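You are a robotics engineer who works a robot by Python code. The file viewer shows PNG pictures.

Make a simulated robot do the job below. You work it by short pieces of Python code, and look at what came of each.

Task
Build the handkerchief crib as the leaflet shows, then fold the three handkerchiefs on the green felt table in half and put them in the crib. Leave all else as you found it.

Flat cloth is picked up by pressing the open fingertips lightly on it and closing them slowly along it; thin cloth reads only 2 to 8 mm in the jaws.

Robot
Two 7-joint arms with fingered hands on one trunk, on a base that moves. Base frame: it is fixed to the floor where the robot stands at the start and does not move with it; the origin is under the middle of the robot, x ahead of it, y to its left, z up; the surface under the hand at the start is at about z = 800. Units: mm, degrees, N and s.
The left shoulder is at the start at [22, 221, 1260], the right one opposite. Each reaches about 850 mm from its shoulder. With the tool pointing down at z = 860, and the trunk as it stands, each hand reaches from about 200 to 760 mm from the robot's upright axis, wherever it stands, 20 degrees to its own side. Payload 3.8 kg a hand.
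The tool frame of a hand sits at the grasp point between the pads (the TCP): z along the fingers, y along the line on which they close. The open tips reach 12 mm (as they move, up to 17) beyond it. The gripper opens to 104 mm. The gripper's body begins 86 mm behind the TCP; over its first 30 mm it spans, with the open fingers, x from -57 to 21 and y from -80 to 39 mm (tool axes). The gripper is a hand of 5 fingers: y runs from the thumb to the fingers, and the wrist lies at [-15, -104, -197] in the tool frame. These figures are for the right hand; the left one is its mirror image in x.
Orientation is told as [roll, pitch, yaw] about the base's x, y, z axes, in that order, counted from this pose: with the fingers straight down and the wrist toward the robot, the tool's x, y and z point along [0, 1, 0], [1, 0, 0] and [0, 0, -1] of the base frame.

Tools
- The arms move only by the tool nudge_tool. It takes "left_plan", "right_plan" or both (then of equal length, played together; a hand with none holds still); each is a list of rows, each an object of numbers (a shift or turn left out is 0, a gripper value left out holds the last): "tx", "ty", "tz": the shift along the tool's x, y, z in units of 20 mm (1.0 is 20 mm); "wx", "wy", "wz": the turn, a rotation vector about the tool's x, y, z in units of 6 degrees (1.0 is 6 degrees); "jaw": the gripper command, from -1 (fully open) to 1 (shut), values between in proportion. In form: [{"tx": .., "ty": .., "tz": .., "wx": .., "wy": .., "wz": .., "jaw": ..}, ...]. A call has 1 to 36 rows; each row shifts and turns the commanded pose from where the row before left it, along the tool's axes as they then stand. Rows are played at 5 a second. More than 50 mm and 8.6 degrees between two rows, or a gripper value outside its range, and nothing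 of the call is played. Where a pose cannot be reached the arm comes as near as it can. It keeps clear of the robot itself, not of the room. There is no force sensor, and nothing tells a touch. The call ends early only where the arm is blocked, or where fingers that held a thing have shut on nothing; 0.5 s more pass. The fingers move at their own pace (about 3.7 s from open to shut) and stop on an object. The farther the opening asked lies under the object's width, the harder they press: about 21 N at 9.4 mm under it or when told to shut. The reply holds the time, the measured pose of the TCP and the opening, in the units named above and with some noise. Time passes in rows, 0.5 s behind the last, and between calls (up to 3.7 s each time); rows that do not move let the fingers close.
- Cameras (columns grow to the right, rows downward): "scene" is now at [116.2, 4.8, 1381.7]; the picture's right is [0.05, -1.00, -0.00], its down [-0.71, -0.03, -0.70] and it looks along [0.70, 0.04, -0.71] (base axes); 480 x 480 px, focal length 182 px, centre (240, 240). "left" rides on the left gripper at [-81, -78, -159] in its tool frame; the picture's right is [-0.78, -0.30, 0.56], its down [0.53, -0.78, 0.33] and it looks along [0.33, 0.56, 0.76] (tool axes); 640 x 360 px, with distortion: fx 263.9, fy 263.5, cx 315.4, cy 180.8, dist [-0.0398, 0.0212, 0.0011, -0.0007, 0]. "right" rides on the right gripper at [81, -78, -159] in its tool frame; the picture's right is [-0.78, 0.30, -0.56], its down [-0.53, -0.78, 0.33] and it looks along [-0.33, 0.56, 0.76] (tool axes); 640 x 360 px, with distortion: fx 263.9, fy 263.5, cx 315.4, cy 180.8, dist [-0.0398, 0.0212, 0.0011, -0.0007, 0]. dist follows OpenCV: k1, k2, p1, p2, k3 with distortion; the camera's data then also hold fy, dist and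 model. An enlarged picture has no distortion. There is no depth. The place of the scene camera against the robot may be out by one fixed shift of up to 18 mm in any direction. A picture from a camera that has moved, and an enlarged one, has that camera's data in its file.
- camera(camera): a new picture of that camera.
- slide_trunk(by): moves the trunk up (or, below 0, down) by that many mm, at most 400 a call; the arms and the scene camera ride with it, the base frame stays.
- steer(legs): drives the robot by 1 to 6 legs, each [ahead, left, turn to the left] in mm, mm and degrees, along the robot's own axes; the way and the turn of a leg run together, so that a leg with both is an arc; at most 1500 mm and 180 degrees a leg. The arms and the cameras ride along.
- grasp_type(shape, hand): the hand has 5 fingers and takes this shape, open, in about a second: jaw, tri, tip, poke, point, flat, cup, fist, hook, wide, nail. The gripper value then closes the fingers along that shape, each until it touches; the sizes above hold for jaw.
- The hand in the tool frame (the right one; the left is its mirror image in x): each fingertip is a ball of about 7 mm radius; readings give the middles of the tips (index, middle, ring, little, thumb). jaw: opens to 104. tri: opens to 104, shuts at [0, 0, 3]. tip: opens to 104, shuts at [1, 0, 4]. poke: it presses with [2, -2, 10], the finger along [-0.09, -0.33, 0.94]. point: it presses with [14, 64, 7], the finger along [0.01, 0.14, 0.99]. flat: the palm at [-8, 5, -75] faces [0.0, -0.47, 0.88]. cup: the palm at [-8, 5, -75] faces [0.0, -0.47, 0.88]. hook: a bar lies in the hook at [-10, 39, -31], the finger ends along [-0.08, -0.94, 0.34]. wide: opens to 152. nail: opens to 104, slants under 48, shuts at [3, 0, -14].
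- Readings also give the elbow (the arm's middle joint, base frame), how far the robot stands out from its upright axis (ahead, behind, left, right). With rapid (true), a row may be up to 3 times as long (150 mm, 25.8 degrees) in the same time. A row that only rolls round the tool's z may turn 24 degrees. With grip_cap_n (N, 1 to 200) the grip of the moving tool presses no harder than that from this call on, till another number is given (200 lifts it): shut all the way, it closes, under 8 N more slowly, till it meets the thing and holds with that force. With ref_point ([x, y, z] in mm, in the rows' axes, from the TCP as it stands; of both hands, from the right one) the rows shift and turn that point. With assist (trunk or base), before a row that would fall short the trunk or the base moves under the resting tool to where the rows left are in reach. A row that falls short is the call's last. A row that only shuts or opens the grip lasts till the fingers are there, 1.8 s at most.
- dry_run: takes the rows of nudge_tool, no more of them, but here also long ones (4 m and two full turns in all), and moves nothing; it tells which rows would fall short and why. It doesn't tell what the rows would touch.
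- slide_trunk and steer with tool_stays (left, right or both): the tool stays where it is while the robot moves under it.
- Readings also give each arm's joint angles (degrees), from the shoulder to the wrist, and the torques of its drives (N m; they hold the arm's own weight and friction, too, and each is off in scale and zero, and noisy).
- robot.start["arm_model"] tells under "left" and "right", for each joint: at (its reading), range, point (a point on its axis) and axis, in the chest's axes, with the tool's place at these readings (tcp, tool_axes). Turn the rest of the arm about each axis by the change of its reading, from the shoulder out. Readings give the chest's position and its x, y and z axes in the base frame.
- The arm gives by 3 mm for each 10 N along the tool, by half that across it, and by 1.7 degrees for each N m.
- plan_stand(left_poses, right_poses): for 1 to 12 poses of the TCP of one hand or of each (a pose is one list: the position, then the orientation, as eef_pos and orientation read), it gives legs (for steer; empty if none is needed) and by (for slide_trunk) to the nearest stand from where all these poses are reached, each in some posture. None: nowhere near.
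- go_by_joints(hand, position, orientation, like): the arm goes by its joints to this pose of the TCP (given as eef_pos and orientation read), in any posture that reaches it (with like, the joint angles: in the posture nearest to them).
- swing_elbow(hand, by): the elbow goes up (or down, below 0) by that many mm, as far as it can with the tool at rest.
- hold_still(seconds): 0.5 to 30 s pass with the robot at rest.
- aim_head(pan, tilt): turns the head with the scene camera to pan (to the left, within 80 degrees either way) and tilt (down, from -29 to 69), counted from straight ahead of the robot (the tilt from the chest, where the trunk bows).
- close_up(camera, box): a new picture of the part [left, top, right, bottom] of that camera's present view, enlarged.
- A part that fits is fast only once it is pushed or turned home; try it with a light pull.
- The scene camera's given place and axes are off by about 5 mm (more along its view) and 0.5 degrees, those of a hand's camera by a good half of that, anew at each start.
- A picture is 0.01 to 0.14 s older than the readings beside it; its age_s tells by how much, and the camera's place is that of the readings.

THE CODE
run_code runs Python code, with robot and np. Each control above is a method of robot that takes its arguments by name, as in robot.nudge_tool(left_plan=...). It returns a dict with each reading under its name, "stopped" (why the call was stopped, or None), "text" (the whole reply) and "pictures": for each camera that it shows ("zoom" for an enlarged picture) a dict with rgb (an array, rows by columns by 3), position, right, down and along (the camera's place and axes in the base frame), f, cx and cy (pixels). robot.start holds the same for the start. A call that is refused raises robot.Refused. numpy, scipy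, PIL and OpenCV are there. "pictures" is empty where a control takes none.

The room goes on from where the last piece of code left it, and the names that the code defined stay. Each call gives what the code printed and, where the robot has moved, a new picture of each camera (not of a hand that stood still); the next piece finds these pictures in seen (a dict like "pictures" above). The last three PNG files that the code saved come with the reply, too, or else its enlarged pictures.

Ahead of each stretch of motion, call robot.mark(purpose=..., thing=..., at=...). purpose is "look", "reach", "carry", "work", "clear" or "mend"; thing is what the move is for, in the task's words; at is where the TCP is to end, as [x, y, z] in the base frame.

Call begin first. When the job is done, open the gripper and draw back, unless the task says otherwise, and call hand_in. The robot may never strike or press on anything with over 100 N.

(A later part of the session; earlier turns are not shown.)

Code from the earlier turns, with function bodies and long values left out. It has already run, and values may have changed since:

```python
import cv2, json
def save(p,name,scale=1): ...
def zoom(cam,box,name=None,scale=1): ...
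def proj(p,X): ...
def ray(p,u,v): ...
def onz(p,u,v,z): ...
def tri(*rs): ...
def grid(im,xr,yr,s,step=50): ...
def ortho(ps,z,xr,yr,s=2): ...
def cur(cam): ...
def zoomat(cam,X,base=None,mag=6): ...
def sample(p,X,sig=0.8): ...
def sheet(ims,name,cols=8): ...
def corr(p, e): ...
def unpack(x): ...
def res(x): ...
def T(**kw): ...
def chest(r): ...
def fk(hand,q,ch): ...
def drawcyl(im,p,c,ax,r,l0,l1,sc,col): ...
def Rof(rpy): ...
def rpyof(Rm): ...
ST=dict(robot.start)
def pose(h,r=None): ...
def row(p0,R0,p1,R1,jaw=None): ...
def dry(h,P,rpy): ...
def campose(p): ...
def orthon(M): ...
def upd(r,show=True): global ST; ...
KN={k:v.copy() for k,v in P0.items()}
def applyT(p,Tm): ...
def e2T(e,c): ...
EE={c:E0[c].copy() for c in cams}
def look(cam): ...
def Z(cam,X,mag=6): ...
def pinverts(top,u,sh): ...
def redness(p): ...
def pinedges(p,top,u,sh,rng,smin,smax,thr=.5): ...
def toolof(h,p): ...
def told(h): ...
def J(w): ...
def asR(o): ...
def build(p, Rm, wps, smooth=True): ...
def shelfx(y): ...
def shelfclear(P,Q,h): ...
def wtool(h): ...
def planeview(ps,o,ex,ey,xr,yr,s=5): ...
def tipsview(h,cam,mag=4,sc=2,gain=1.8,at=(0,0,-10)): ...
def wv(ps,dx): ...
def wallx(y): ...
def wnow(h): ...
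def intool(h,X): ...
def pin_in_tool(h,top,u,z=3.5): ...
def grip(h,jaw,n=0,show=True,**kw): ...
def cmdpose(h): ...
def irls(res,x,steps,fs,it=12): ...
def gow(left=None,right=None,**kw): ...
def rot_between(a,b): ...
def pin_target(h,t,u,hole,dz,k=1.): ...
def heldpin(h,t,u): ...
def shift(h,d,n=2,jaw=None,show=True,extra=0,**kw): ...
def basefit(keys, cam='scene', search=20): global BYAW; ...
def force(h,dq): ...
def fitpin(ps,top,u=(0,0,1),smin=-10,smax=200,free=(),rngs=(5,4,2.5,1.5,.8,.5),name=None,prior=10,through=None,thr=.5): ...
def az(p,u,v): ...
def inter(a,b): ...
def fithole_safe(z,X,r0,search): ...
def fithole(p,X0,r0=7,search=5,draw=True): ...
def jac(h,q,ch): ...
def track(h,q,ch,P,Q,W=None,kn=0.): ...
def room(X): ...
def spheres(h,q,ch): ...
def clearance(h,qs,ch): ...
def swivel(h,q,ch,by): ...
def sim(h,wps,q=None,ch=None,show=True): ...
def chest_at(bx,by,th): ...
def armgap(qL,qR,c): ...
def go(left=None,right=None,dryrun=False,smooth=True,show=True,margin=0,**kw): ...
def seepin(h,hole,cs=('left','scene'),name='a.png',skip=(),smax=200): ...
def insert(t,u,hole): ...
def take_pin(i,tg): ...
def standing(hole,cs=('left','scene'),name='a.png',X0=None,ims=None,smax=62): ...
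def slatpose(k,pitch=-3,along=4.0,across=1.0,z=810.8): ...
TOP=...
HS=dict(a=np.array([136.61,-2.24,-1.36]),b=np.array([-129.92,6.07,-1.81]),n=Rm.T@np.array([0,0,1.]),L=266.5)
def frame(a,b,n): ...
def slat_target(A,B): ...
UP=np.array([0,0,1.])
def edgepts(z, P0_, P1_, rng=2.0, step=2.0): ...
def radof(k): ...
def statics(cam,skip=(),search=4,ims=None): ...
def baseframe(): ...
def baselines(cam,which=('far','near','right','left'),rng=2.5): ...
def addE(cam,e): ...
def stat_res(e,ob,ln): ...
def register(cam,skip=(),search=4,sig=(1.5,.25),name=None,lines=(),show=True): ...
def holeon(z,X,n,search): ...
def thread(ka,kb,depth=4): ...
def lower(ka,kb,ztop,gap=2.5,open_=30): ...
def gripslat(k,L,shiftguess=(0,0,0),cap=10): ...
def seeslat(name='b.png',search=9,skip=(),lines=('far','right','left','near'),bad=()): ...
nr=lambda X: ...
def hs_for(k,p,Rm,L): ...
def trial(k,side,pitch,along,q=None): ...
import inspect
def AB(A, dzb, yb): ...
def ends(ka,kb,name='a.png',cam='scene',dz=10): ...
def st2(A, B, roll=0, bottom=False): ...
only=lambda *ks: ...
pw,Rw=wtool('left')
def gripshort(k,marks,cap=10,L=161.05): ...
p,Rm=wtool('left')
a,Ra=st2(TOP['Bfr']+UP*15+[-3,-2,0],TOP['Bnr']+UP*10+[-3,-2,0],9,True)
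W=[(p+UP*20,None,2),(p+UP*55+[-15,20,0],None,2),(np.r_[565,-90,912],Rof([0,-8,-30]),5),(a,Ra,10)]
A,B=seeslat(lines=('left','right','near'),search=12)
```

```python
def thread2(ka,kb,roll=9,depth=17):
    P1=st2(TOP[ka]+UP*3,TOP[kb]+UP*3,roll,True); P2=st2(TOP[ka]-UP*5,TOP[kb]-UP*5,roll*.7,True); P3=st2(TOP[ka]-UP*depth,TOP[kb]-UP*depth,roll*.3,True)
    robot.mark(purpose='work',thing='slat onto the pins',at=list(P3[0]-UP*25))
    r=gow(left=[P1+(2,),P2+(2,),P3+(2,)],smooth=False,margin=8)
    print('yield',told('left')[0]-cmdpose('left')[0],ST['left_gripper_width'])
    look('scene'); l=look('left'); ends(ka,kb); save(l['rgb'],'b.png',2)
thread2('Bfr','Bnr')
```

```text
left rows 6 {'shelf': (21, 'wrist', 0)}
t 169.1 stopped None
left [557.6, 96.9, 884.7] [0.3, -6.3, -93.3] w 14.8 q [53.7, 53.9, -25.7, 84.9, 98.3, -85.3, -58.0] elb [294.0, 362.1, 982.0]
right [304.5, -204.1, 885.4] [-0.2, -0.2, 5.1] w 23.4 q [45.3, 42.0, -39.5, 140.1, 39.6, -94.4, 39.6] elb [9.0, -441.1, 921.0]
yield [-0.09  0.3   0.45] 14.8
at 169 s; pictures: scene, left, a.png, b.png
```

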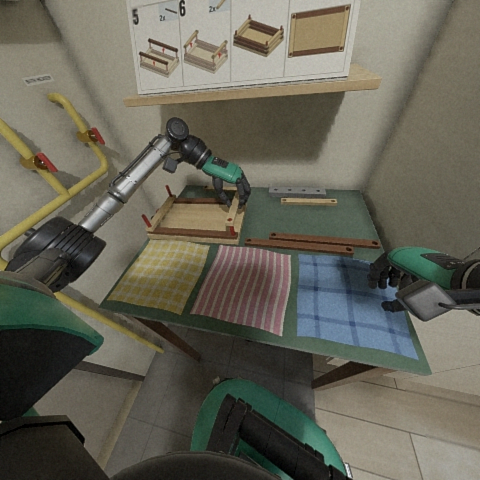

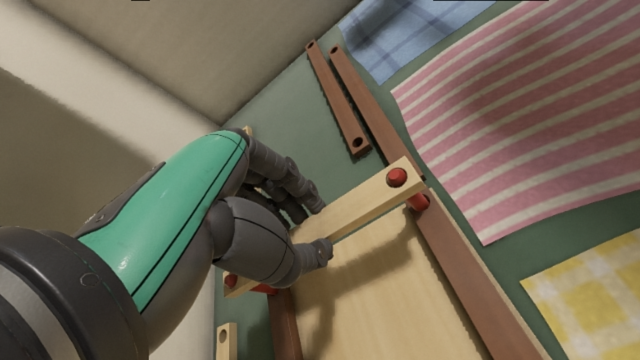

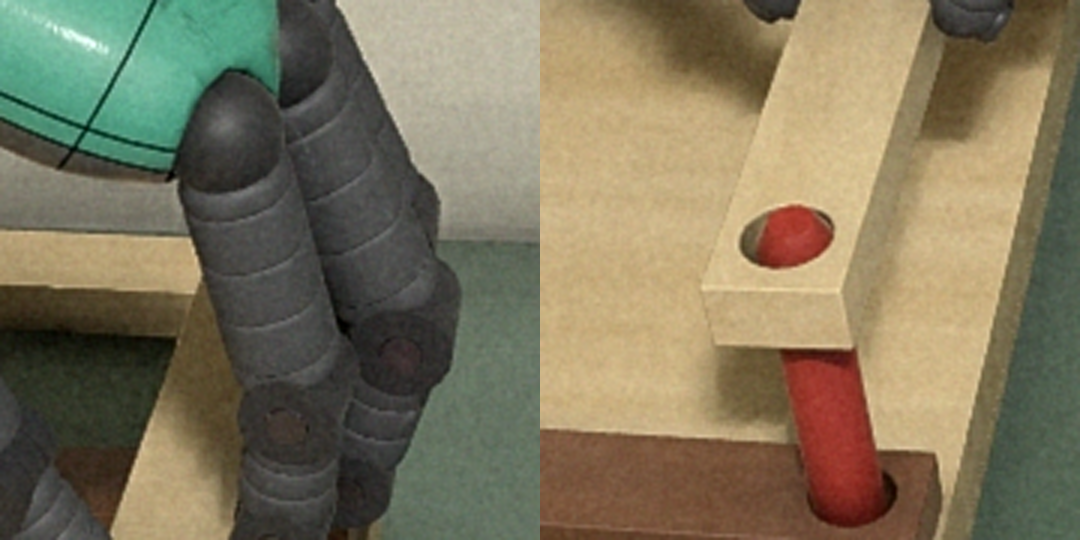

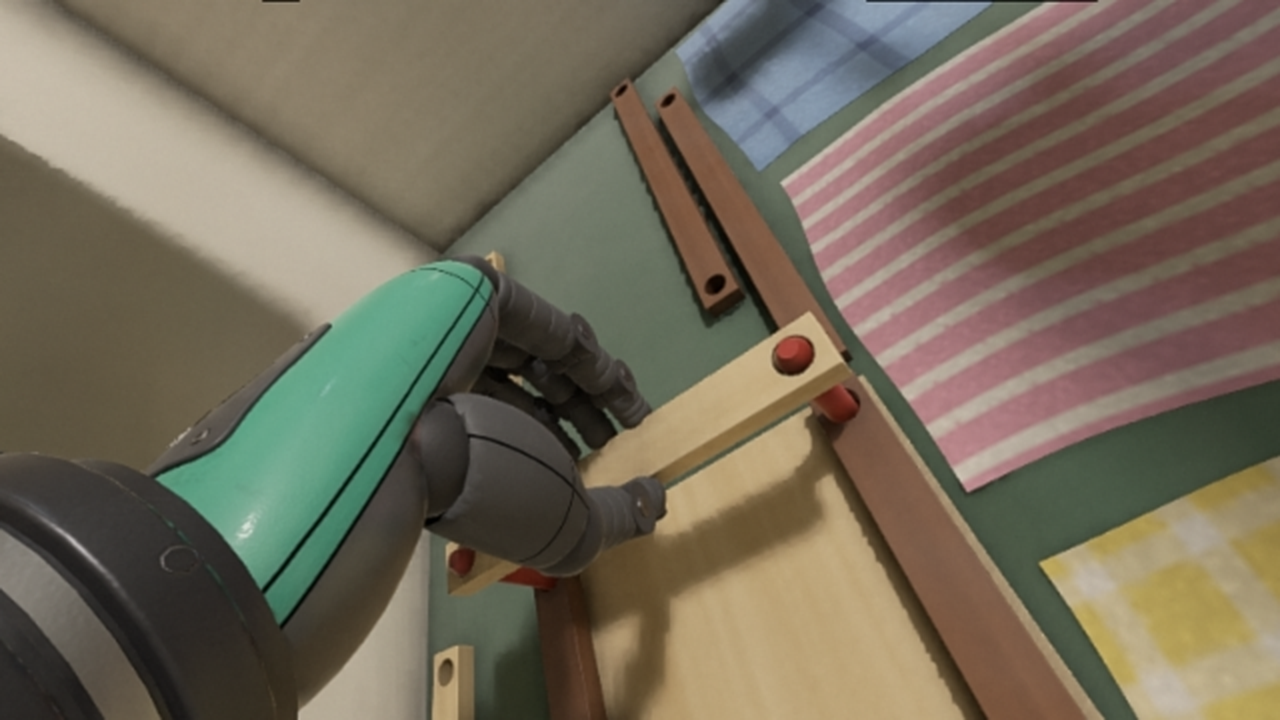

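```python
lower('Bfr','Bnr',846.2,gap=1.0,open_=31)
print(wtool('left')[0])
s=look('scene'); o=ortho(s,(430,600),(-320,100),814.1,3) if False else None
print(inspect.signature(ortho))
```

```text
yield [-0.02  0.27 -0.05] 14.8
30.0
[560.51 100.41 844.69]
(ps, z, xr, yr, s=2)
at 172 s; pictures: scene, left, a.png
```

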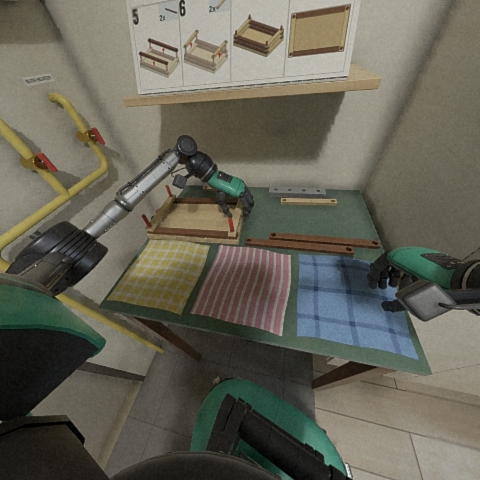

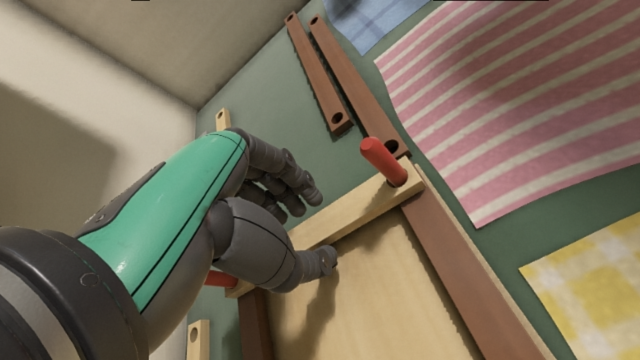

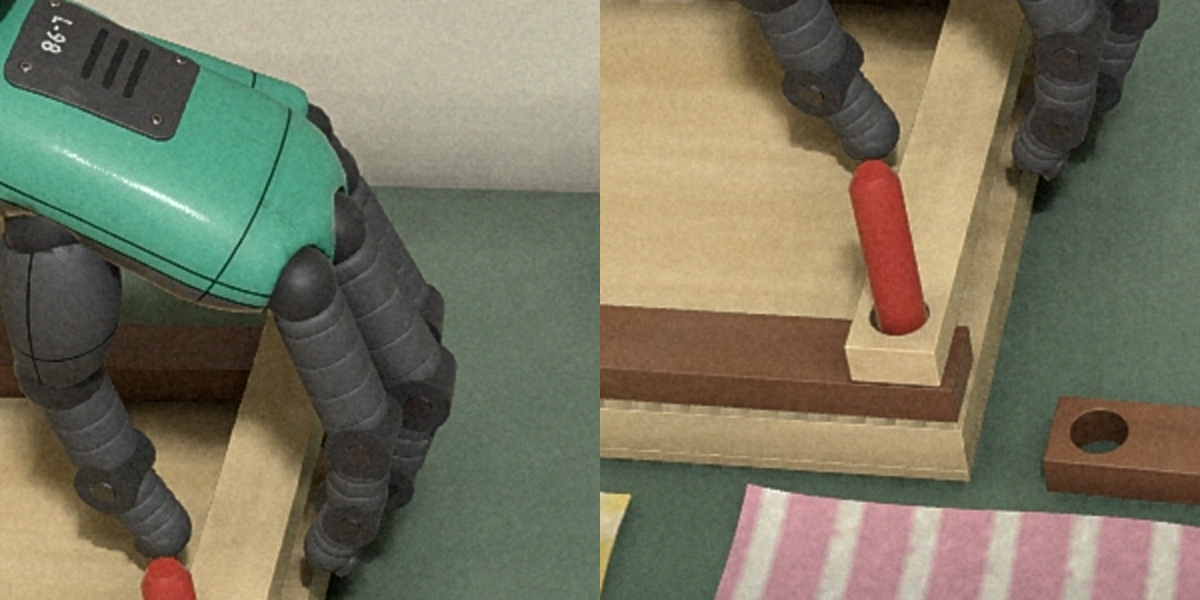

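```python
register('scene')
for k in('L1a','L1b','L2a','L2b'):
    Xf,rr,im=fithole(Z('scene',KN[k]),KN[k],7.17,search=4); print(k,Xf-KN[k],rr)
pL,RL=slatpose('L2',-3,4,0,812.4); eyL=RL[:,1].copy(); eyL[2]=0; eyL/=np.linalg.norm(eyL)
c2=(KN['L2a']+KN['L2b'])/2; d1=(KN['L1a']-KN['L1b']); d1/=np.linalg.norm(d1); n1=np.array([d1[1],-d1[0],0])
sep=(c2-KN['L1a'])@n1; print('sep',sep,'gap',sep-21.8, ST['left_fingertips'])
# thumb centre is 23.5 behind the TCP; d = distance of the thumb centre from L1's far face
def thumbpose(d,dip): return pL+eyL*(-sep+10.9+d+23.5)+UP*(11.8-dip)
p=thumbpose(4.3,-12)
robot.mark(purpose='reach',thing='long slat',at=list(thumbpose(12,11.8)))
p0,R0=wnow('left')
W=[(p0+UP*28,None,2),(np.r_[555,20,880],Rof([0,-3,-75]),3),(np.r_[p[0]+5,p[1]+15,858],RL,10),(p,RL,2)]
r=gow(left=W)
register('left',search=5,skip=only('L1b','L2b','L1a','L2a'),name='b.png')
pw,Rw=wtool('left'); print(pw,rpyof(Rw),pw-p)
save(np.clip(Z('left',pw-UP*10,3)['rgb']*1.5,0,255).astype(np.uint8),'a.png',2)
```

```text
scene E [10.6   2.84 -3.5   0.12 -0.39 -0.36] ['L1a', 'L1b', 'L2a', 'L2b', 'S2a', 'S2b', 'S4a', 'H1', 'H2', 'H3', 'H4'] max 0.09 []
L1a [-0.04 -0.04  0.  ] 7.158179078314818
L1b [-0.04  0.02  0.  ] 7.133895795014739
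L2a [-0.01 -0.01  0.  ] 7.145024419809606
L2b [ 0.1  -0.01  0.  ] 7.121857689231666
sep 30.44085354738306 gap 8.64085354738306 [[-5.6, 24.1, 3.8], [10.8, 23.5, 3.9], [27.3, 22.8, 0.0], [42.8, 24.6, -11.9], [0.2, -22.7, 3.1]]
left rows 18 {'shelf': (36, 'wrist', 2)}
t 175.9 stopped None
left [508.7, -156.8, 835.7] [-0.2, -2.7, -4.8] w 30.0 q [61.0, 16.2, -54.5, 96.2, 12.8, -96.9, 65.4] elb [318.0, 172.0, 927.0]
right [304.6, -204.2, 885.3] [-0.2, -0.2, 5.1] w 23.4 q [45.2, 42.0, -39.6, 140.1, 39.6, -94.3, 39.6] elb [9.1, -440.9, 922.2]
left E [ 2.36  1.54 -0.29  0.24 -0.08  0.44] ['L1b', 'L2a', 'L2b'] max 0.04 []
[ 510.58 -153.84  835.86] [-0.01 -2.74 -4.31] [-0.49 -1.45 -0.34]
at 176 s; pictures: scene, left, b.png, a.png
```

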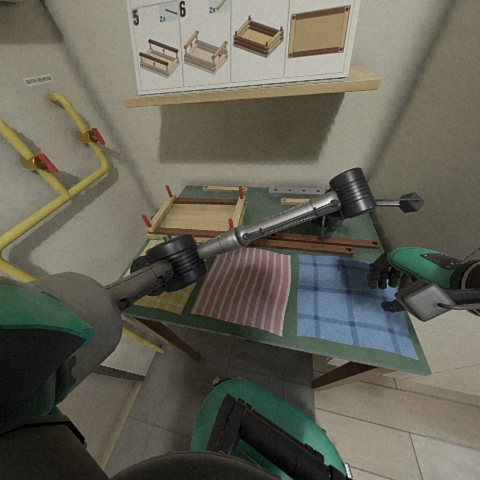

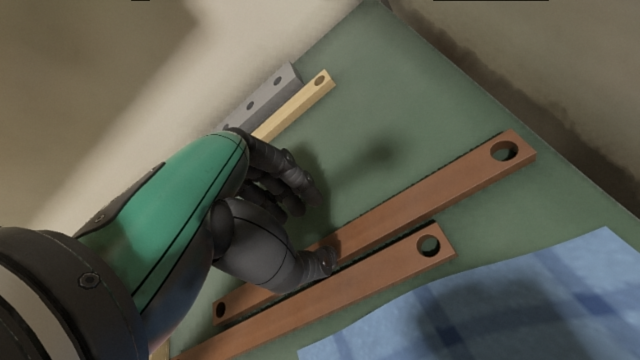

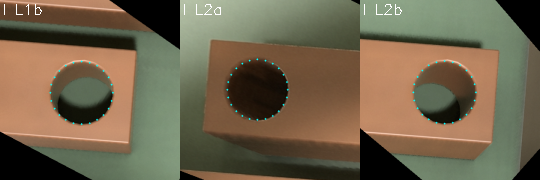

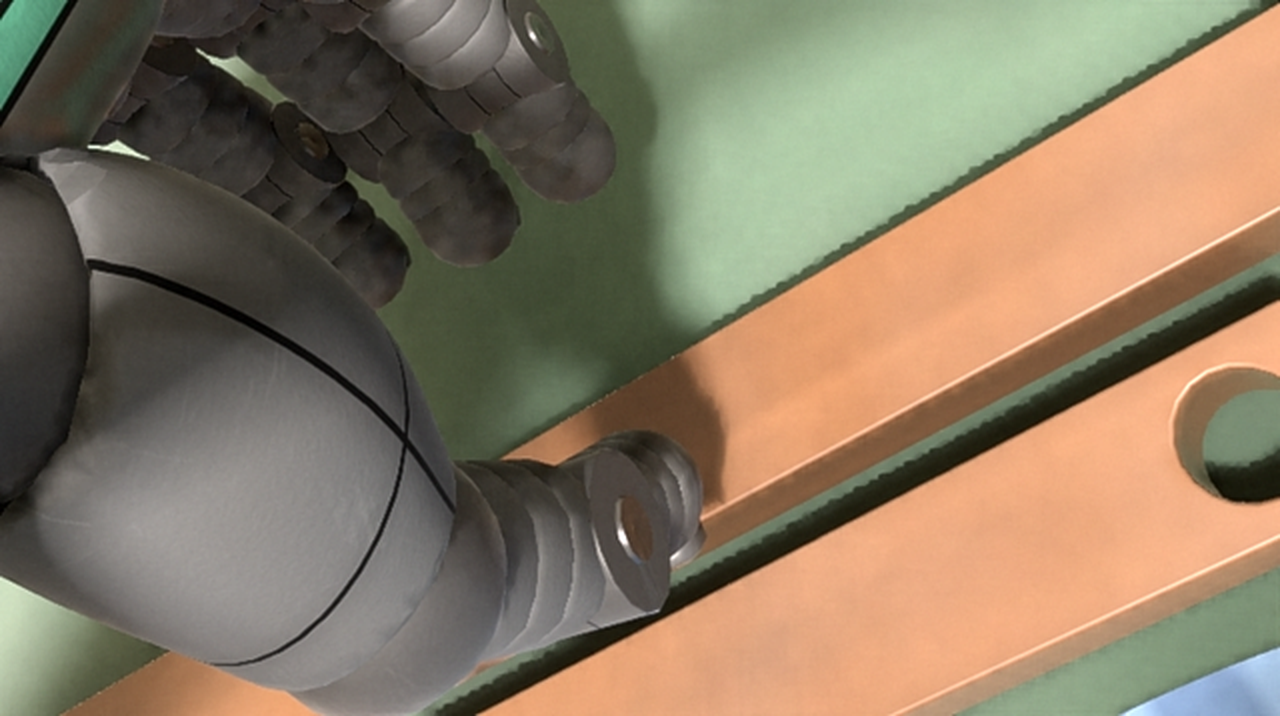

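```python
register('scene',show=False)
T=pw+Rw@[0,-23.5,3]
zs=Z('scene',T); zl=Z('left',T)
def mark_pts(z,pts,k=3,crop=None,gain=1.6):
    im=np.clip(z['rgb']*gain,0,255).astype(np.uint8); im=cv2.resize(im,None,fx=k,fy=k,interpolation=cv2.INTER_CUBIC)
    for X,c in pts:
        u=(proj(z,X)+.5)*k-.5; cv2.circle(im,(int(u[0]),int(u[1])),3,c,-1)
    if crop is not None:
        u=(proj(z,crop[0])*k).astype(int); h=crop[1]; im=im[max(0,u[1]-h):u[1]+h,max(0,u[0]-h):u[0]+h]
    return im
pts=[(T,(255,0,0)),(T-UP*7,(0,255,0)),(T-UP*7-eyL*5,(0,255,255)),(np.r_[T[:2],814.1],(255,255,0))]
save(mark_pts(zs,pts,6,(T,330)),'a.png',1); save(mark_pts(zl,pts,2,(T,330)),'b.png',1)
print(T,(T-KN['L1a'])@n1-10.9)
```

```text
[ 487.32 -152.08  831.74] 3.920968461914727
at 176 s; pictures: a.png, b.png
```

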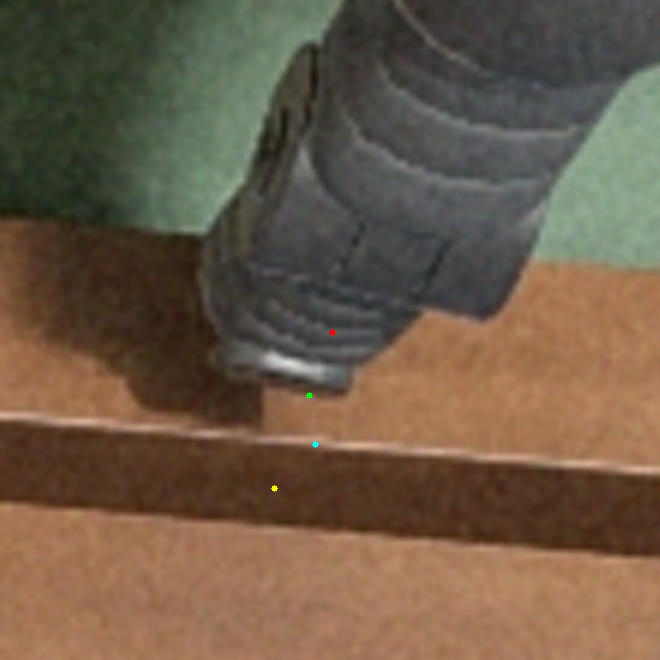

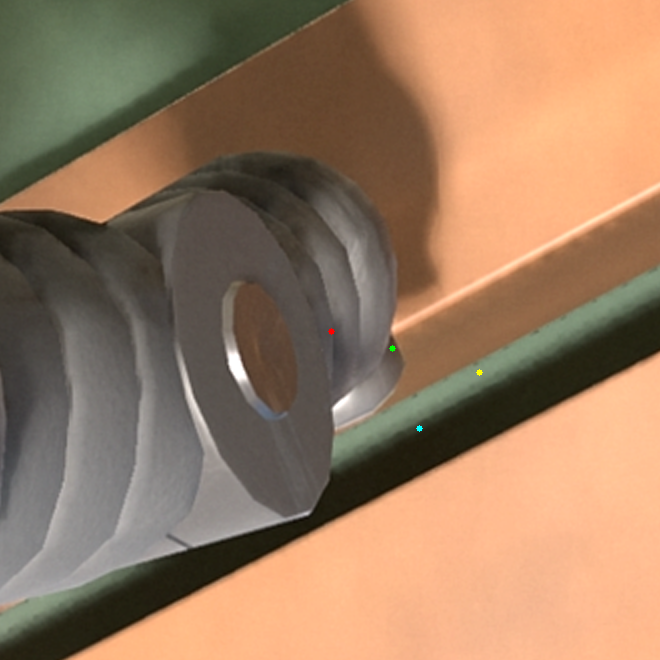

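```python
robot.mark(purpose='reach',thing='long slat',at=list(thumbpose(16,11.6)))
W=[(thumbpose(4.3,2.3),RL,2),(thumbpose(8,3.8),RL,1),(thumbpose(12,7.3),RL,1),(thumbpose(16,11.6),RL,1)]
r=gow(left=W,smooth=False)
print('yield',told('left')[0]-cmdpose('left')[0])
register('left',search=4,skip=only('L1b','S2b','H1'),name='b.png')
pw,Rw=wtool('left'); print(pw,rpyof(Rw),pw-thumbpose(16,11.6))
save(np.clip(Z('left',pw,2)['rgb']*1.5,0,255).astype(np.uint8),'a.png',2)
```

```text
left rows 5 {'table': (45, 'hand', 4)}
t 177.3 stopped None
left [517.2, -158.0, 821.4] [-0.5, -2.7, -5.0] w 35.1 q [61.1, 16.6, -55.5, 93.2, 13.3, -93.3, 65.6] elb [319.0, 174.0, 927.0]
right [302.4, -204.2, 885.6] [-0.3, -0.3, 5.1] w 23.4 q [45.1, 42.0, -39.6, 140.0, 39.5, -94.2, 39.6] elb [8.0, -441.1, 920.9]
yield [-2.67 -1.13  8.65]
left E [ 2.05  1.52  0.4   0.24 -0.17  0.49] ['L1b', 'S2b'] max 0.0 []
[ 519.21 -155.13  822.32] [-0.28 -2.83 -4.56] [-3.53 -1.85  9.72]
at 177 s; pictures: scene, left, b.png, a.png
```

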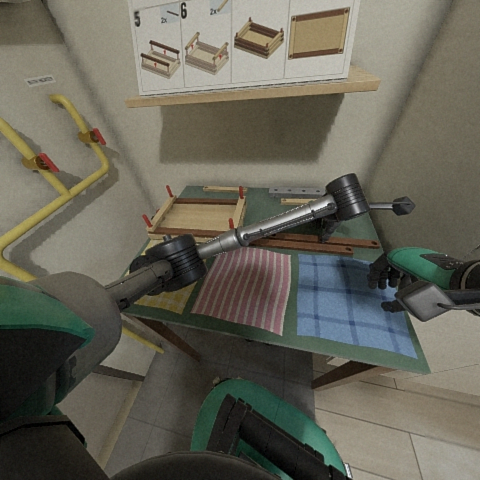

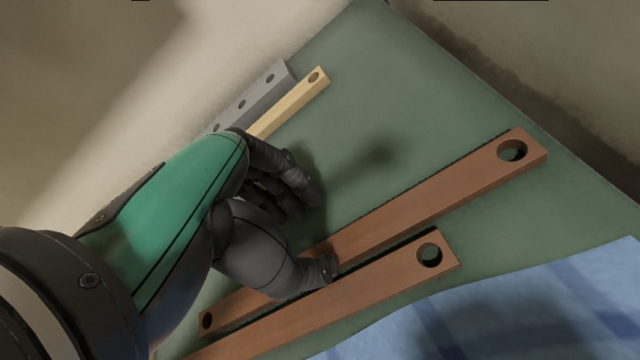

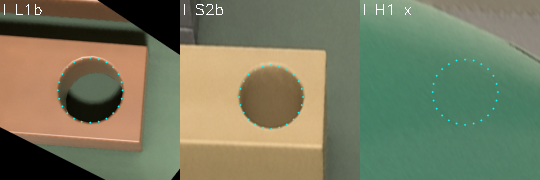

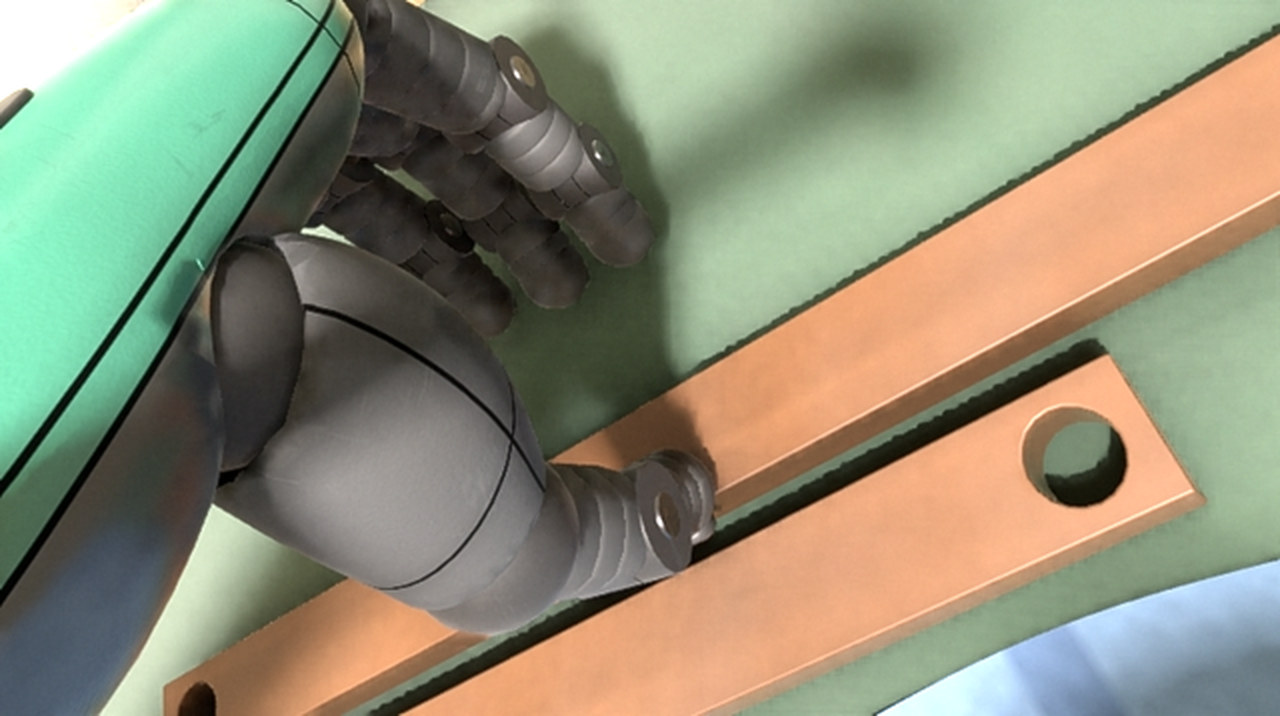

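```python
def seeloose(k,search=12,cams=('left','scene'),upd_=True):
    ims=[]; out={}
    for c in cams:
        for e in 'ab':
            z=Z(c,KN[k+e])
            if z is None: continue
            Xf,rr,im=fithole(z,KN[k+e],7.17,search=search); print(c,k+e,Xf,Xf-KN[k+e],round(rr,2)); ims.append(im); out[c,e]=(Xf,rr)
    sheet(ims,'b.png'); return out
o=seeloose('L2',cams=('left',))
robot.mark(purpose='mend',thing='long slat',at=list(pw+[3,0,0]))
pc,Rc=cmdpose('left')
r=go(left=[(pc+UP*8.8,Rc,2)],smooth=False)
print('yield',told('left')[0]-cmdpose('left')[0],ST['left_fingertips'])
register('left',search=4,skip=only('L1b','S2b'))
pw,Rw=wtool('left'); print(pw,rpyof(Rw),pw-thumbpose(16,11.6))
o=seeloose('L2',cams=('left',))
save(np.clip(Z('left',pw,2)['rgb']*1.5,0,255).astype(np.uint8),'a.png',2)
```

```text
left L2a [513.79 -14.43 814.  ] [0.35 0.46 0.  ] 7.02
left L2b [ 493.55 -280.83  814.  ] [ 0.38 -0.16  0.  ] 7.24
left rows 2 {'table': (54, 'hand', 0)}
t 178.2 stopped None
left [520.0, -156.5, 821.2] [-0.2, -3.0, -4.7] w 30.4 q [61.2, 16.6, -55.6, 92.9, 12.9, -93.4, 65.6] elb [319.0, 174.0, 927.0]
right [302.5, -204.2, 885.9] [-0.3, -0.3, 5.1] w 23.4 q [45.2, 42.0, -39.6, 140.1, 39.6, -94.3, 39.6] elb [8.9, -441.0, 921.1]
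yield [-3.   -0.84  8.67] [[-5.6, 24.1, 3.8], [10.8, 23.5, 3.9], [27.3, 22.8, 0.0], [42.8, 24.6, -11.9], [0.6, -22.0, 2.5]]
left E [ 2.29  1.54  0.26  0.24 -0.16  0.48] ['L1b', 'S2b'] max 0.0 []
[ 521.93 -153.38  822.09] [ 0.08 -3.1  -4.25] [-0.81 -0.1   9.49]
left L2a [526.28 -15.65 814.  ] [12.84 -0.75  0.  ] 7.02
left L2b [ 499.62 -281.44  814.  ] [ 6.46 -0.77  0.  ] 7.23
at 178 s; pictures: scene, left, b.png, a.png
```

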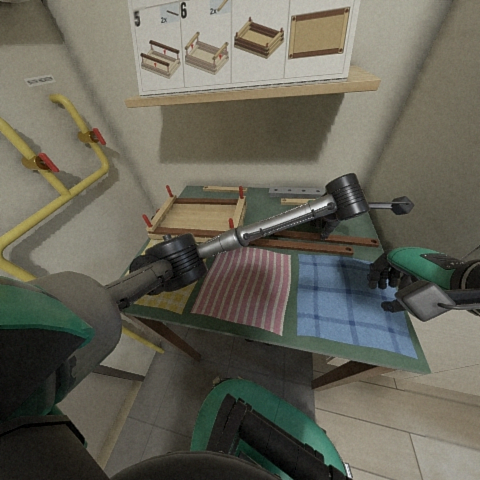

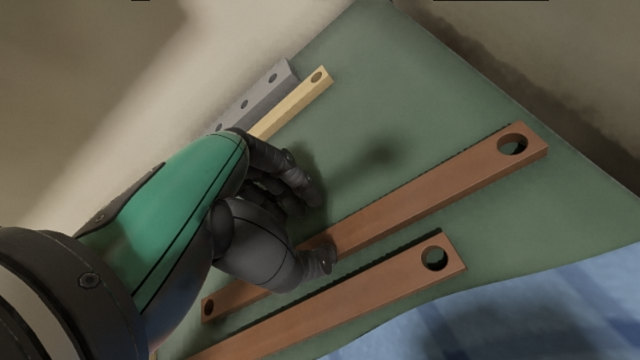

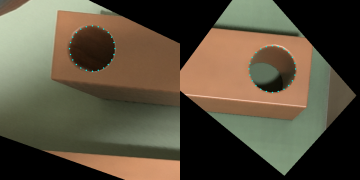

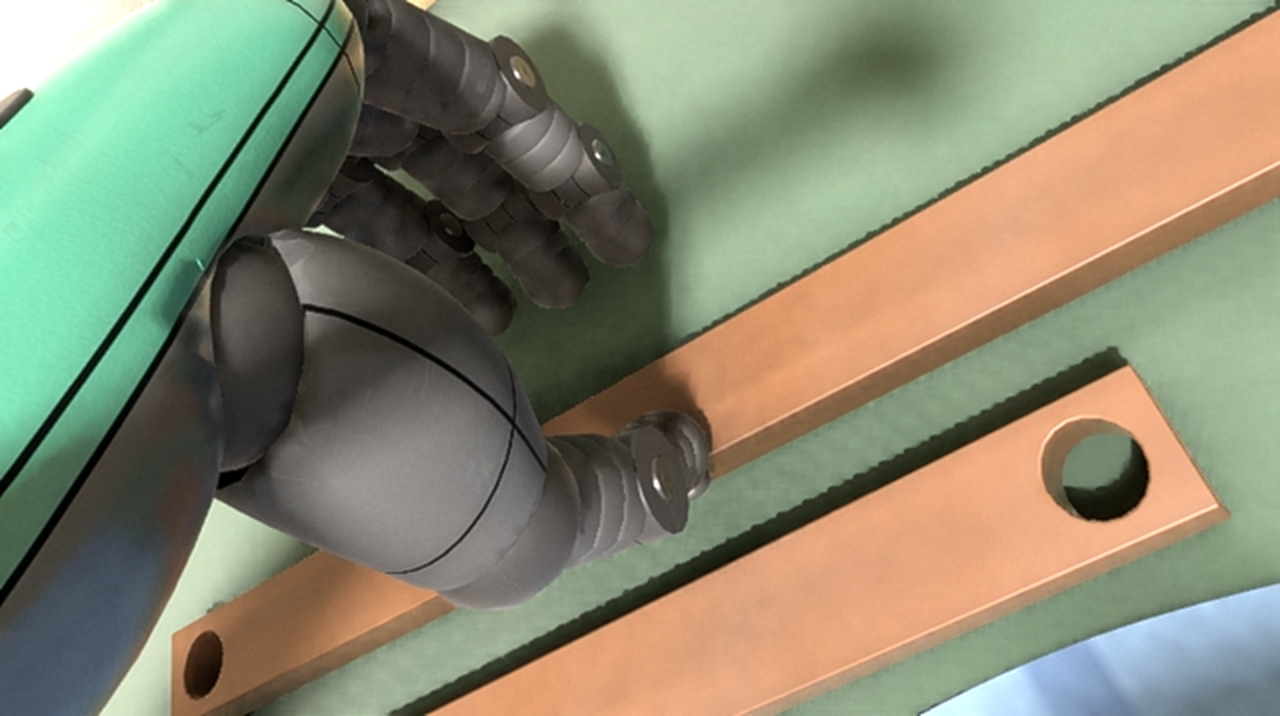

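```python
KN['L2a']=o['left','a'][0]; KN['L2b']=o['left','b'][0]
def rel(h,ds,jaws=None,**kw):
    Rm=told(h)[1]; rows=[]
    for i,d in enumerate(ds):
        t=Rm.T@np.array(d,float)/20; rw=dict(tx=float(t[0]),ty=float(t[1]),tz=float(t[2]))
        if jaws and jaws[i] is not None: rw['jaw']=float(jaws[i])
        rows.append(rw)
    r=upd(robot.nudge_tool(**{h+'_plan':rows},**kw)); return r
r=rel('left',[(-3,-.5,9.8),(-7.2,.3,0),(0,0,-4.8)])
print('yield',told('left')[0]-cmdpose('left')[0],ST['left_fingertips'])
register('left',search=4,skip=only('L1b','S2b'))
pw,Rw=wtool('left'); print(pw,rpyof(Rw))
o=seeloose('L2',cams=('left',),search=6)
save(np.clip(Z('left',pw,2)['rgb']*1.5,0,255).astype(np.uint8),'a.png',2)
```

```text
t 179.3 stopped None
left [513.2, -155.7, 817.4] [0.2, -3.4, -4.6] w 29.2 q [60.3, 16.8, -56.2, 94.9, 11.6, -94.4, 66.5] elb [315.9, 176.3, 924.1]
right [305.1, -204.3, 885.4] [-0.2, -0.2, 5.1] w 23.4 q [45.2, 42.0, -39.6, 140.1, 39.6, -94.4, 39.6] elb [8.9, -441.0, 921.1]
yield [ 0.28  0.21 -0.21] [[-5.6, 24.1, 3.8], [10.8, 23.5, 3.9], [27.3, 22.8, 0.0], [42.8, 24.6, -11.9], [-0.2, -22.6, 3.3]]
left E [ 2.26  1.63  0.21  0.25 -0.15  0.49] ['L1b', 'S2b'] max 0.0 []
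[ 515.06 -152.65  818.11] [ 0.42 -3.5  -4.14]
left L2a [532.14 -14.74 814.  ] [5.86 0.91 0.  ] 6.08
left L2b [ 506.18 -282.34  814.  ] [ 6.56 -0.91  0.  ] 7.22
at 179 s; pictures: scene, left, b.png, a.png
```

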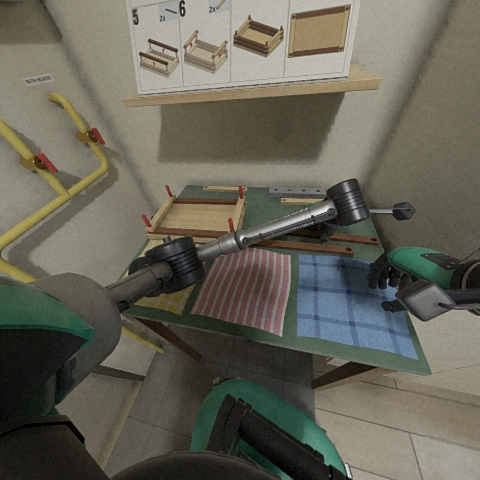

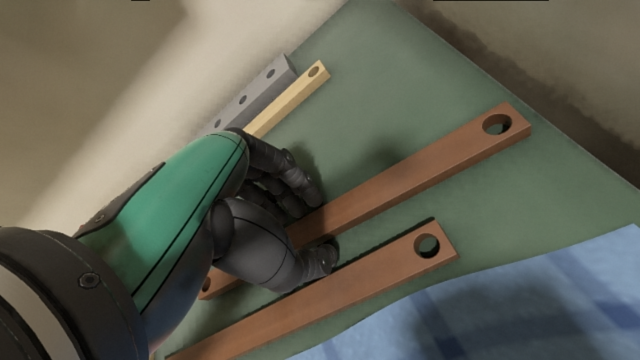

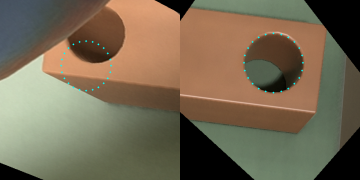

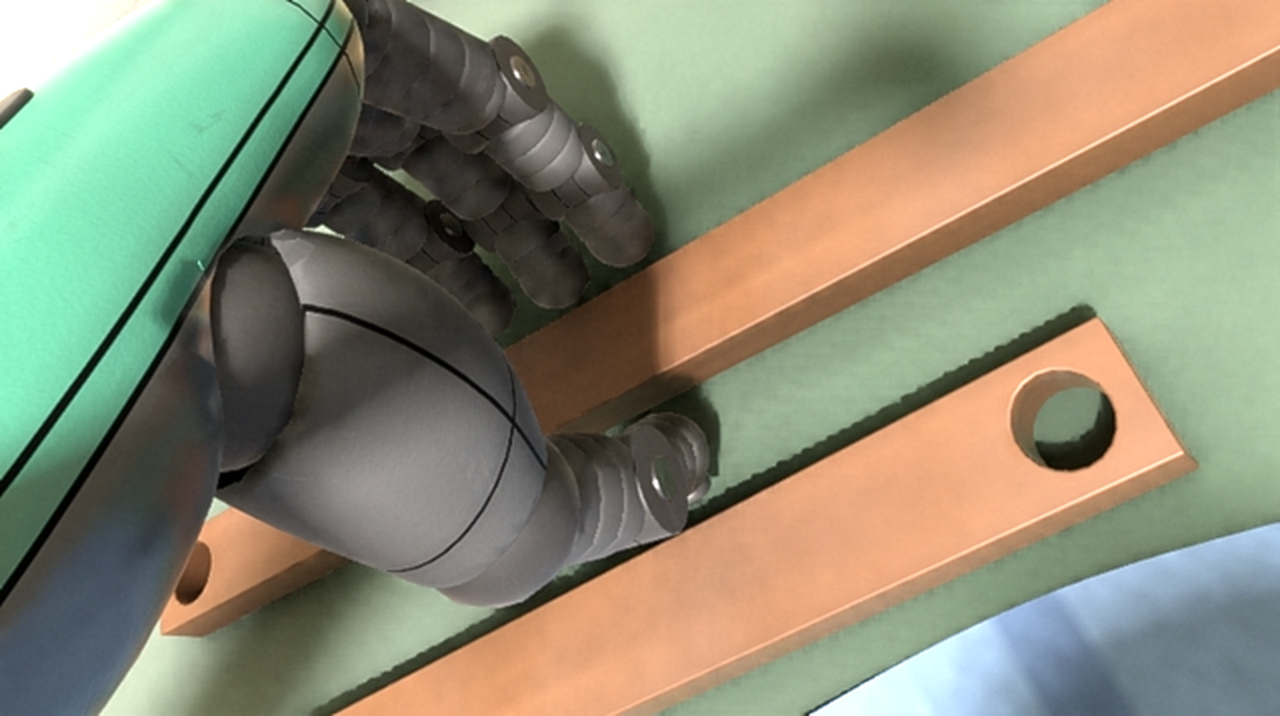

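```python
KN['L2b']=o['left','b'][0]; KN['L2a']=np.array([540,-17.5,814.])
o=seeloose('L2',cams=('left',),search=6)
KN['L2a']=o['left','a'][0]; KN['L2b']=o['left','b'][0]; print(np.linalg.norm(KN['L2a']-KN['L2b']))
p,Rm=slatpose('L2',-3,4,1.8,812.5); print(p,rpyof(Rm))
```

```text
left L2a [540.05 -17.06 814.  ] [0.05 0.44 0.  ] 7.16
left L2b [ 506.18 -282.33  814.  ] [0.01 0.01 0.  ] 7.22
267.4216543643079
[ 520.67 -153.42  812.5 ] [ 0.   -3.   -7.28]
at 179 s; pictures: b.png
```

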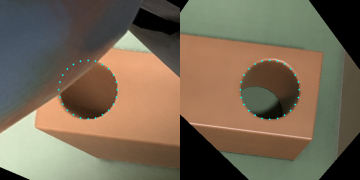

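```python
robot.mark(purpose='reach',thing='long slat',at=list(p))
r=gow(left=[(p,Rm,2)],smooth=False)
print('yield',told('left')[0]-cmdpose('left')[0])
H=gripshort('L2',('L1b','S2b'),L=266.5)
```

```text
left rows 2 {'table': (45, 'hand', 1)}
t 179.9 stopped None
left [519.3, -156.6, 812.6] [-0.4, -2.8, -7.7] w 29.2 q [60.0, 17.8, -55.6, 94.0, 13.6, -90.8, 63.7] elb [316.8, 181.1, 923.8]
right [304.7, -204.3, 885.4] [-0.2, -0.2, 5.1] w 23.4 q [45.2, 42.0, -39.6, 140.1, 39.6, -94.3, 39.6] elb [8.9, -441.0, 921.1]
yield [ 0.82 -0.09  0.57]
17.6 [[-5.3, 16.6, 4.1], [10.9, 16.8, 4.5], [28.0, 15.1, 0.3], [42.5, 13.1, -12.4], [-0.4, -15.9, 3.3]]
yield [ 0.36 -0.28 -0.17]
scene E [10.64  2.83 -3.24  0.12 -0.37 -0.35] ['L1b', 'S2a', 'S4a', 'S4b', 'H1', 'H2', 'H3', 'H4'] max 0.08 []
left E [ 2.04  1.64  0.3   0.25 -0.16  0.49] ['L1b', 'S2b'] max 0.0 []
[ 520.92 -153.49  813.07] [-0.1  -2.97 -7.38]
scene a [538.51 -24.8  814.  ] [-1.53 -7.74  0.  ] 6.17 [129.88   0.97  -1.12]
scene b [ 511.34 -283.12  814.  ] [ 5.16 -0.79  0.  ] 7.09 [-129.79    7.19   -0.32]
left a [539.22 -16.9  814.  ] [-0.83  0.16  0.  ] 7.12 [137.8    0.66  -1.15]
left b [ 511.26 -283.1   814.  ] [ 5.07 -0.77  0.  ] 7.16 [-129.78    7.1    -0.33]
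at 181 s; pictures: scene, left, b.png, a.png
```

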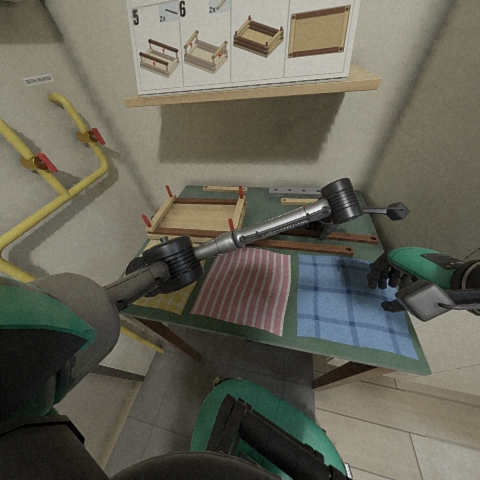

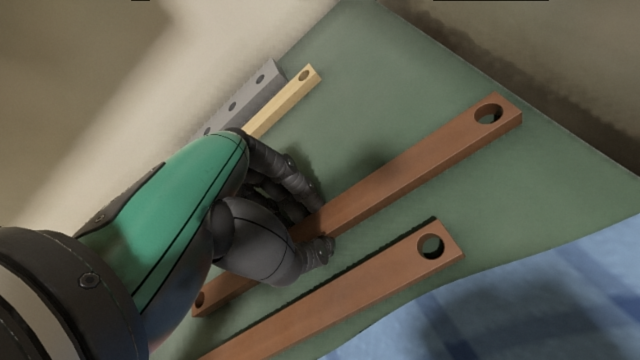

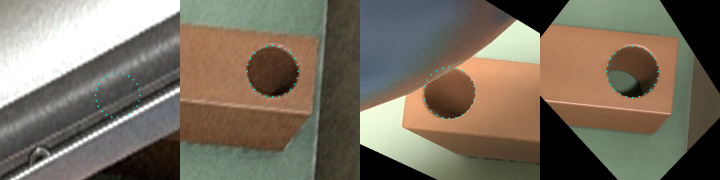

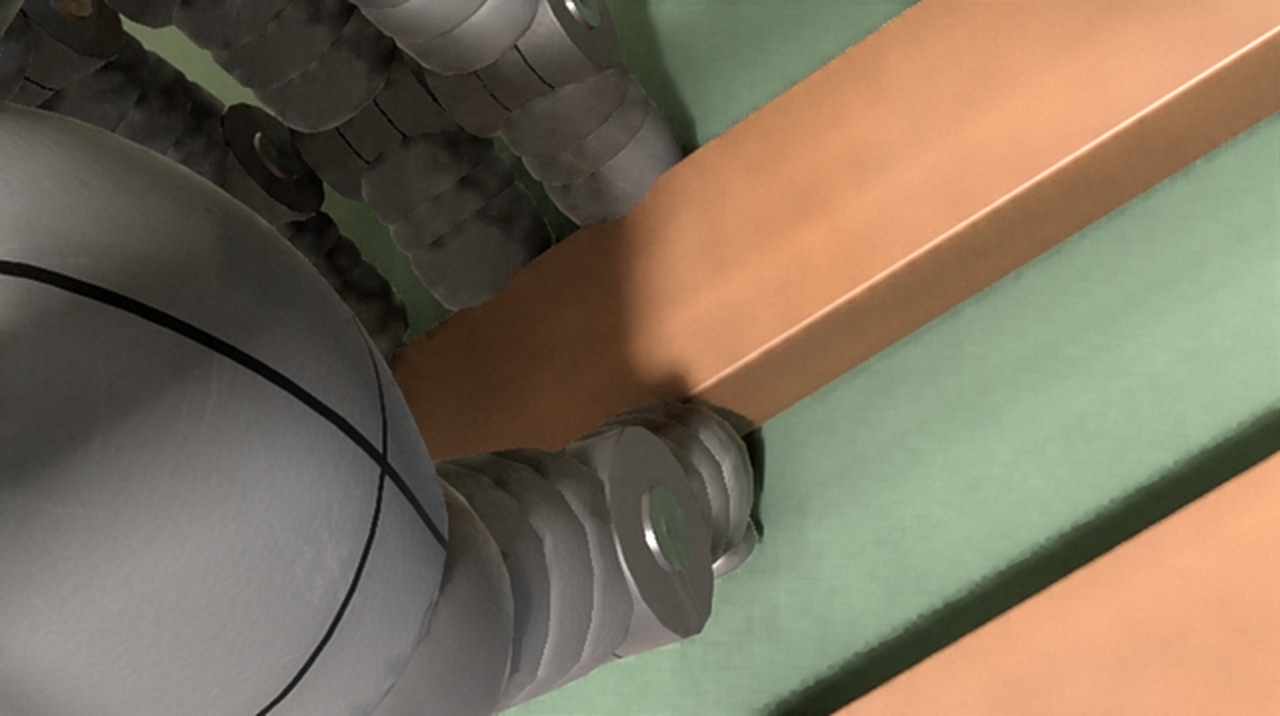

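```python
HS.update(a=intool('left',H['left','a']),b=intool('left',H['left','b']))
p,Rm=wtool('left')
a,Ra=st2(TOP['Bfl']+UP*14+[-2,0,0],TOP['Bfr']+UP*11+[-2,0,0],4,True)
robot.mark(purpose='carry',thing='long slat',at=list(a-UP*58))
W=[(p+UP*20,None,2),(p+UP*65+[8,25,0],None,2),(np.r_[570,-20,920],Ra,4),(a+[-25,-40,2],Ra,7),(a,Ra,2)]
r=gow(left=W,margin=8)
A,B=seeslat(lines=('far','right'),search=12)
print(wtool('left')[0],rpyof(wtool('left')[1]),EE['left'])
print('A-top',A-TOP['Bfl'],'B-top',B-TOP['Bfr'])
ims=[]
for k in('Bfl','Bfr'):
    t,u=standing(k,cs=('scene',),name=None,X0=TOP[k],ims=ims,smax=40); print(k,t,t-TOP[k])
sheet(ims,'a.png')
```

```text
left rows 18 {'table': (50, 'hand', 0), 'shelf': (38, 'flange', 17)}
t 185.4 stopped None
left [651.5, 221.3, 914.8] [0.3, -6.8, -4.5] w 16.8 q [44.1, 66.9, -20.0, 99.6, 49.1, -70.0, 33.2] elb [257.0, 414.0, 1011.1]
right [304.8, -204.3, 885.2] [-0.2, -0.2, 5.1] w 23.4 q [45.1, 42.0, -39.6, 140.1, 39.6, -94.3, 39.6] elb [9.0, -441.0, 921.9]
left E [ 1.88  6.41 -0.69 -0.91 -0.23 -0.31] ['S4b', 'H1'] max 0.03 [('right', -0.05), ('right', -1.71)]
slat a [662.09 360.13 913.59] b [655.95  93.73 918.67] slip [-2.87 -7.39  0.36] [-1.25  3.52 -0.47] views [('left', 'b'), ('scene', 'a'), ('scene', 'b')] res 0.19 e [ 5.53  0.84  3.66  0.    1.12 -0.26]
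[657.   225.14 915.16] [-0.71 -5.94 -4.96] [ 7.41  7.26  2.97 -0.91  0.89 -0.56]
A-top [-3.71  0.33 21.39] B-top [ 1.65 -1.77 26.47]
pin top [665.38 359.62 892.2 ] bot [664.74 361.28 807.42] lean [ 0.44 -1.12] {} n [84] med 0.025
Bfl [665.38 359.62 892.2 ] [-0.42 -0.18  0.  ]
pin top [654.23  95.76 892.2 ] bot [654.56  95.7  807.4 ] lean [-0.22  0.04] {} n [96] med 0.059
Bfr [654.23  95.76 892.2 ] [-0.07  0.26  0.  ]
at 185 s; pictures: scene, left, b.png, a.png
```

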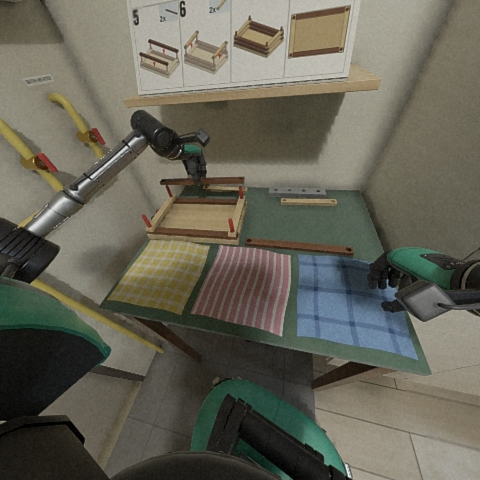

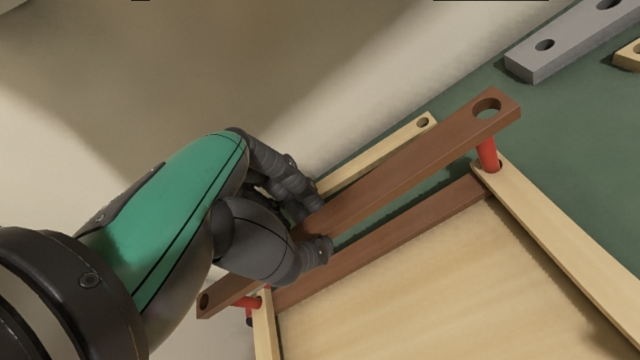

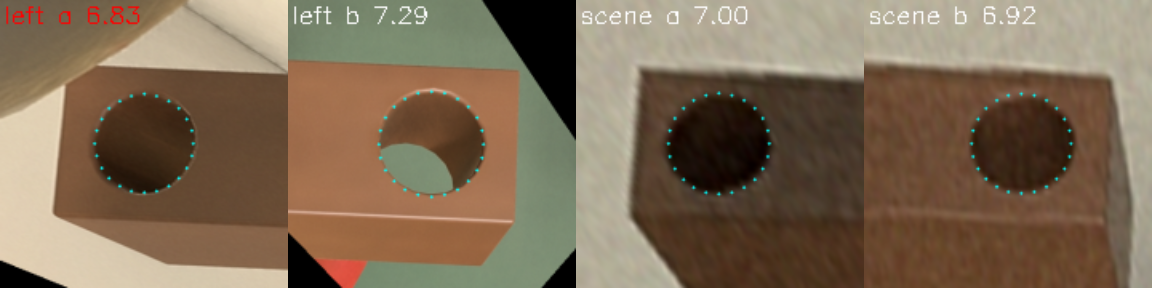

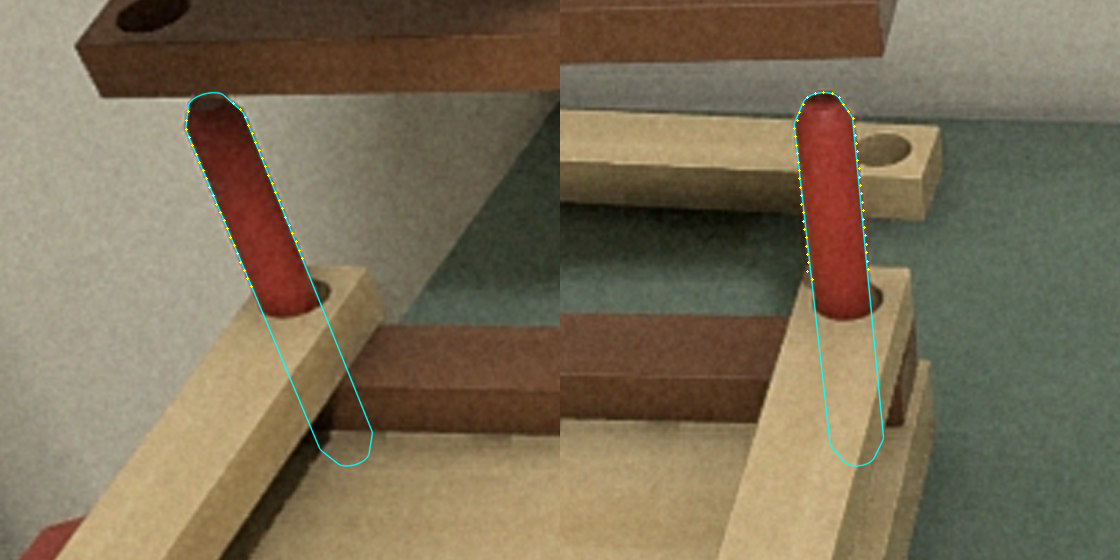

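```python
EE['left']=np.array([.5,-.5,1,0,-.25,.3]); HS['a']=np.array([137.3,.66,-1.15]); HS['b']=np.array([-129.2,7.1,-.33])
register('left',search=7,skip=only('S4b','H1','H2','S2a'),name='a.png')
register('left',search=3,skip=only('S4b','H1','H2','S2a'),name='a.png')
A,B=seeslat(lines=(),search=9)
print(wtool('left')[0],rpyof(wtool('left')[1]),EE['left'])
print('A-top',A-TOP['Bfl'],'B-top',B-TOP['Bfr'])
```

```text
left E [-0.49 -0.1   2.01 -0.   -0.24  0.48] ['S4b', 'H1', 'H2'] max 0.03 []
left E [-0.64 -0.22  2.01  0.01 -0.26  0.5 ] ['S4b', 'H1', 'H2'] max 0.03 []
left E [-0.71 -0.28  1.97  0.02 -0.28  0.51] ['S4b', 'H1', 'H2'] max 0.02 []
slat a [658.5  358.04 915.78] b [649.62  91.75 921.72] slip [-0.99 -2.38  3.31] [-0.72  1.55 -3.7 ] views [('left', 'a'), ('left', 'b')] res 0.0 e [-0.06 -0.01 -0.04  0.   -0.01  0.  ]
[650.52 221.94 917.38] [ 0.32 -7.03 -4.  ] [-0.77 -0.29  1.93  0.02 -0.29  0.51]
A-top [-7.3  -1.76 23.58] B-top [-4.68 -3.75 29.52]
at 185 s; pictures: a.png, b.png
```

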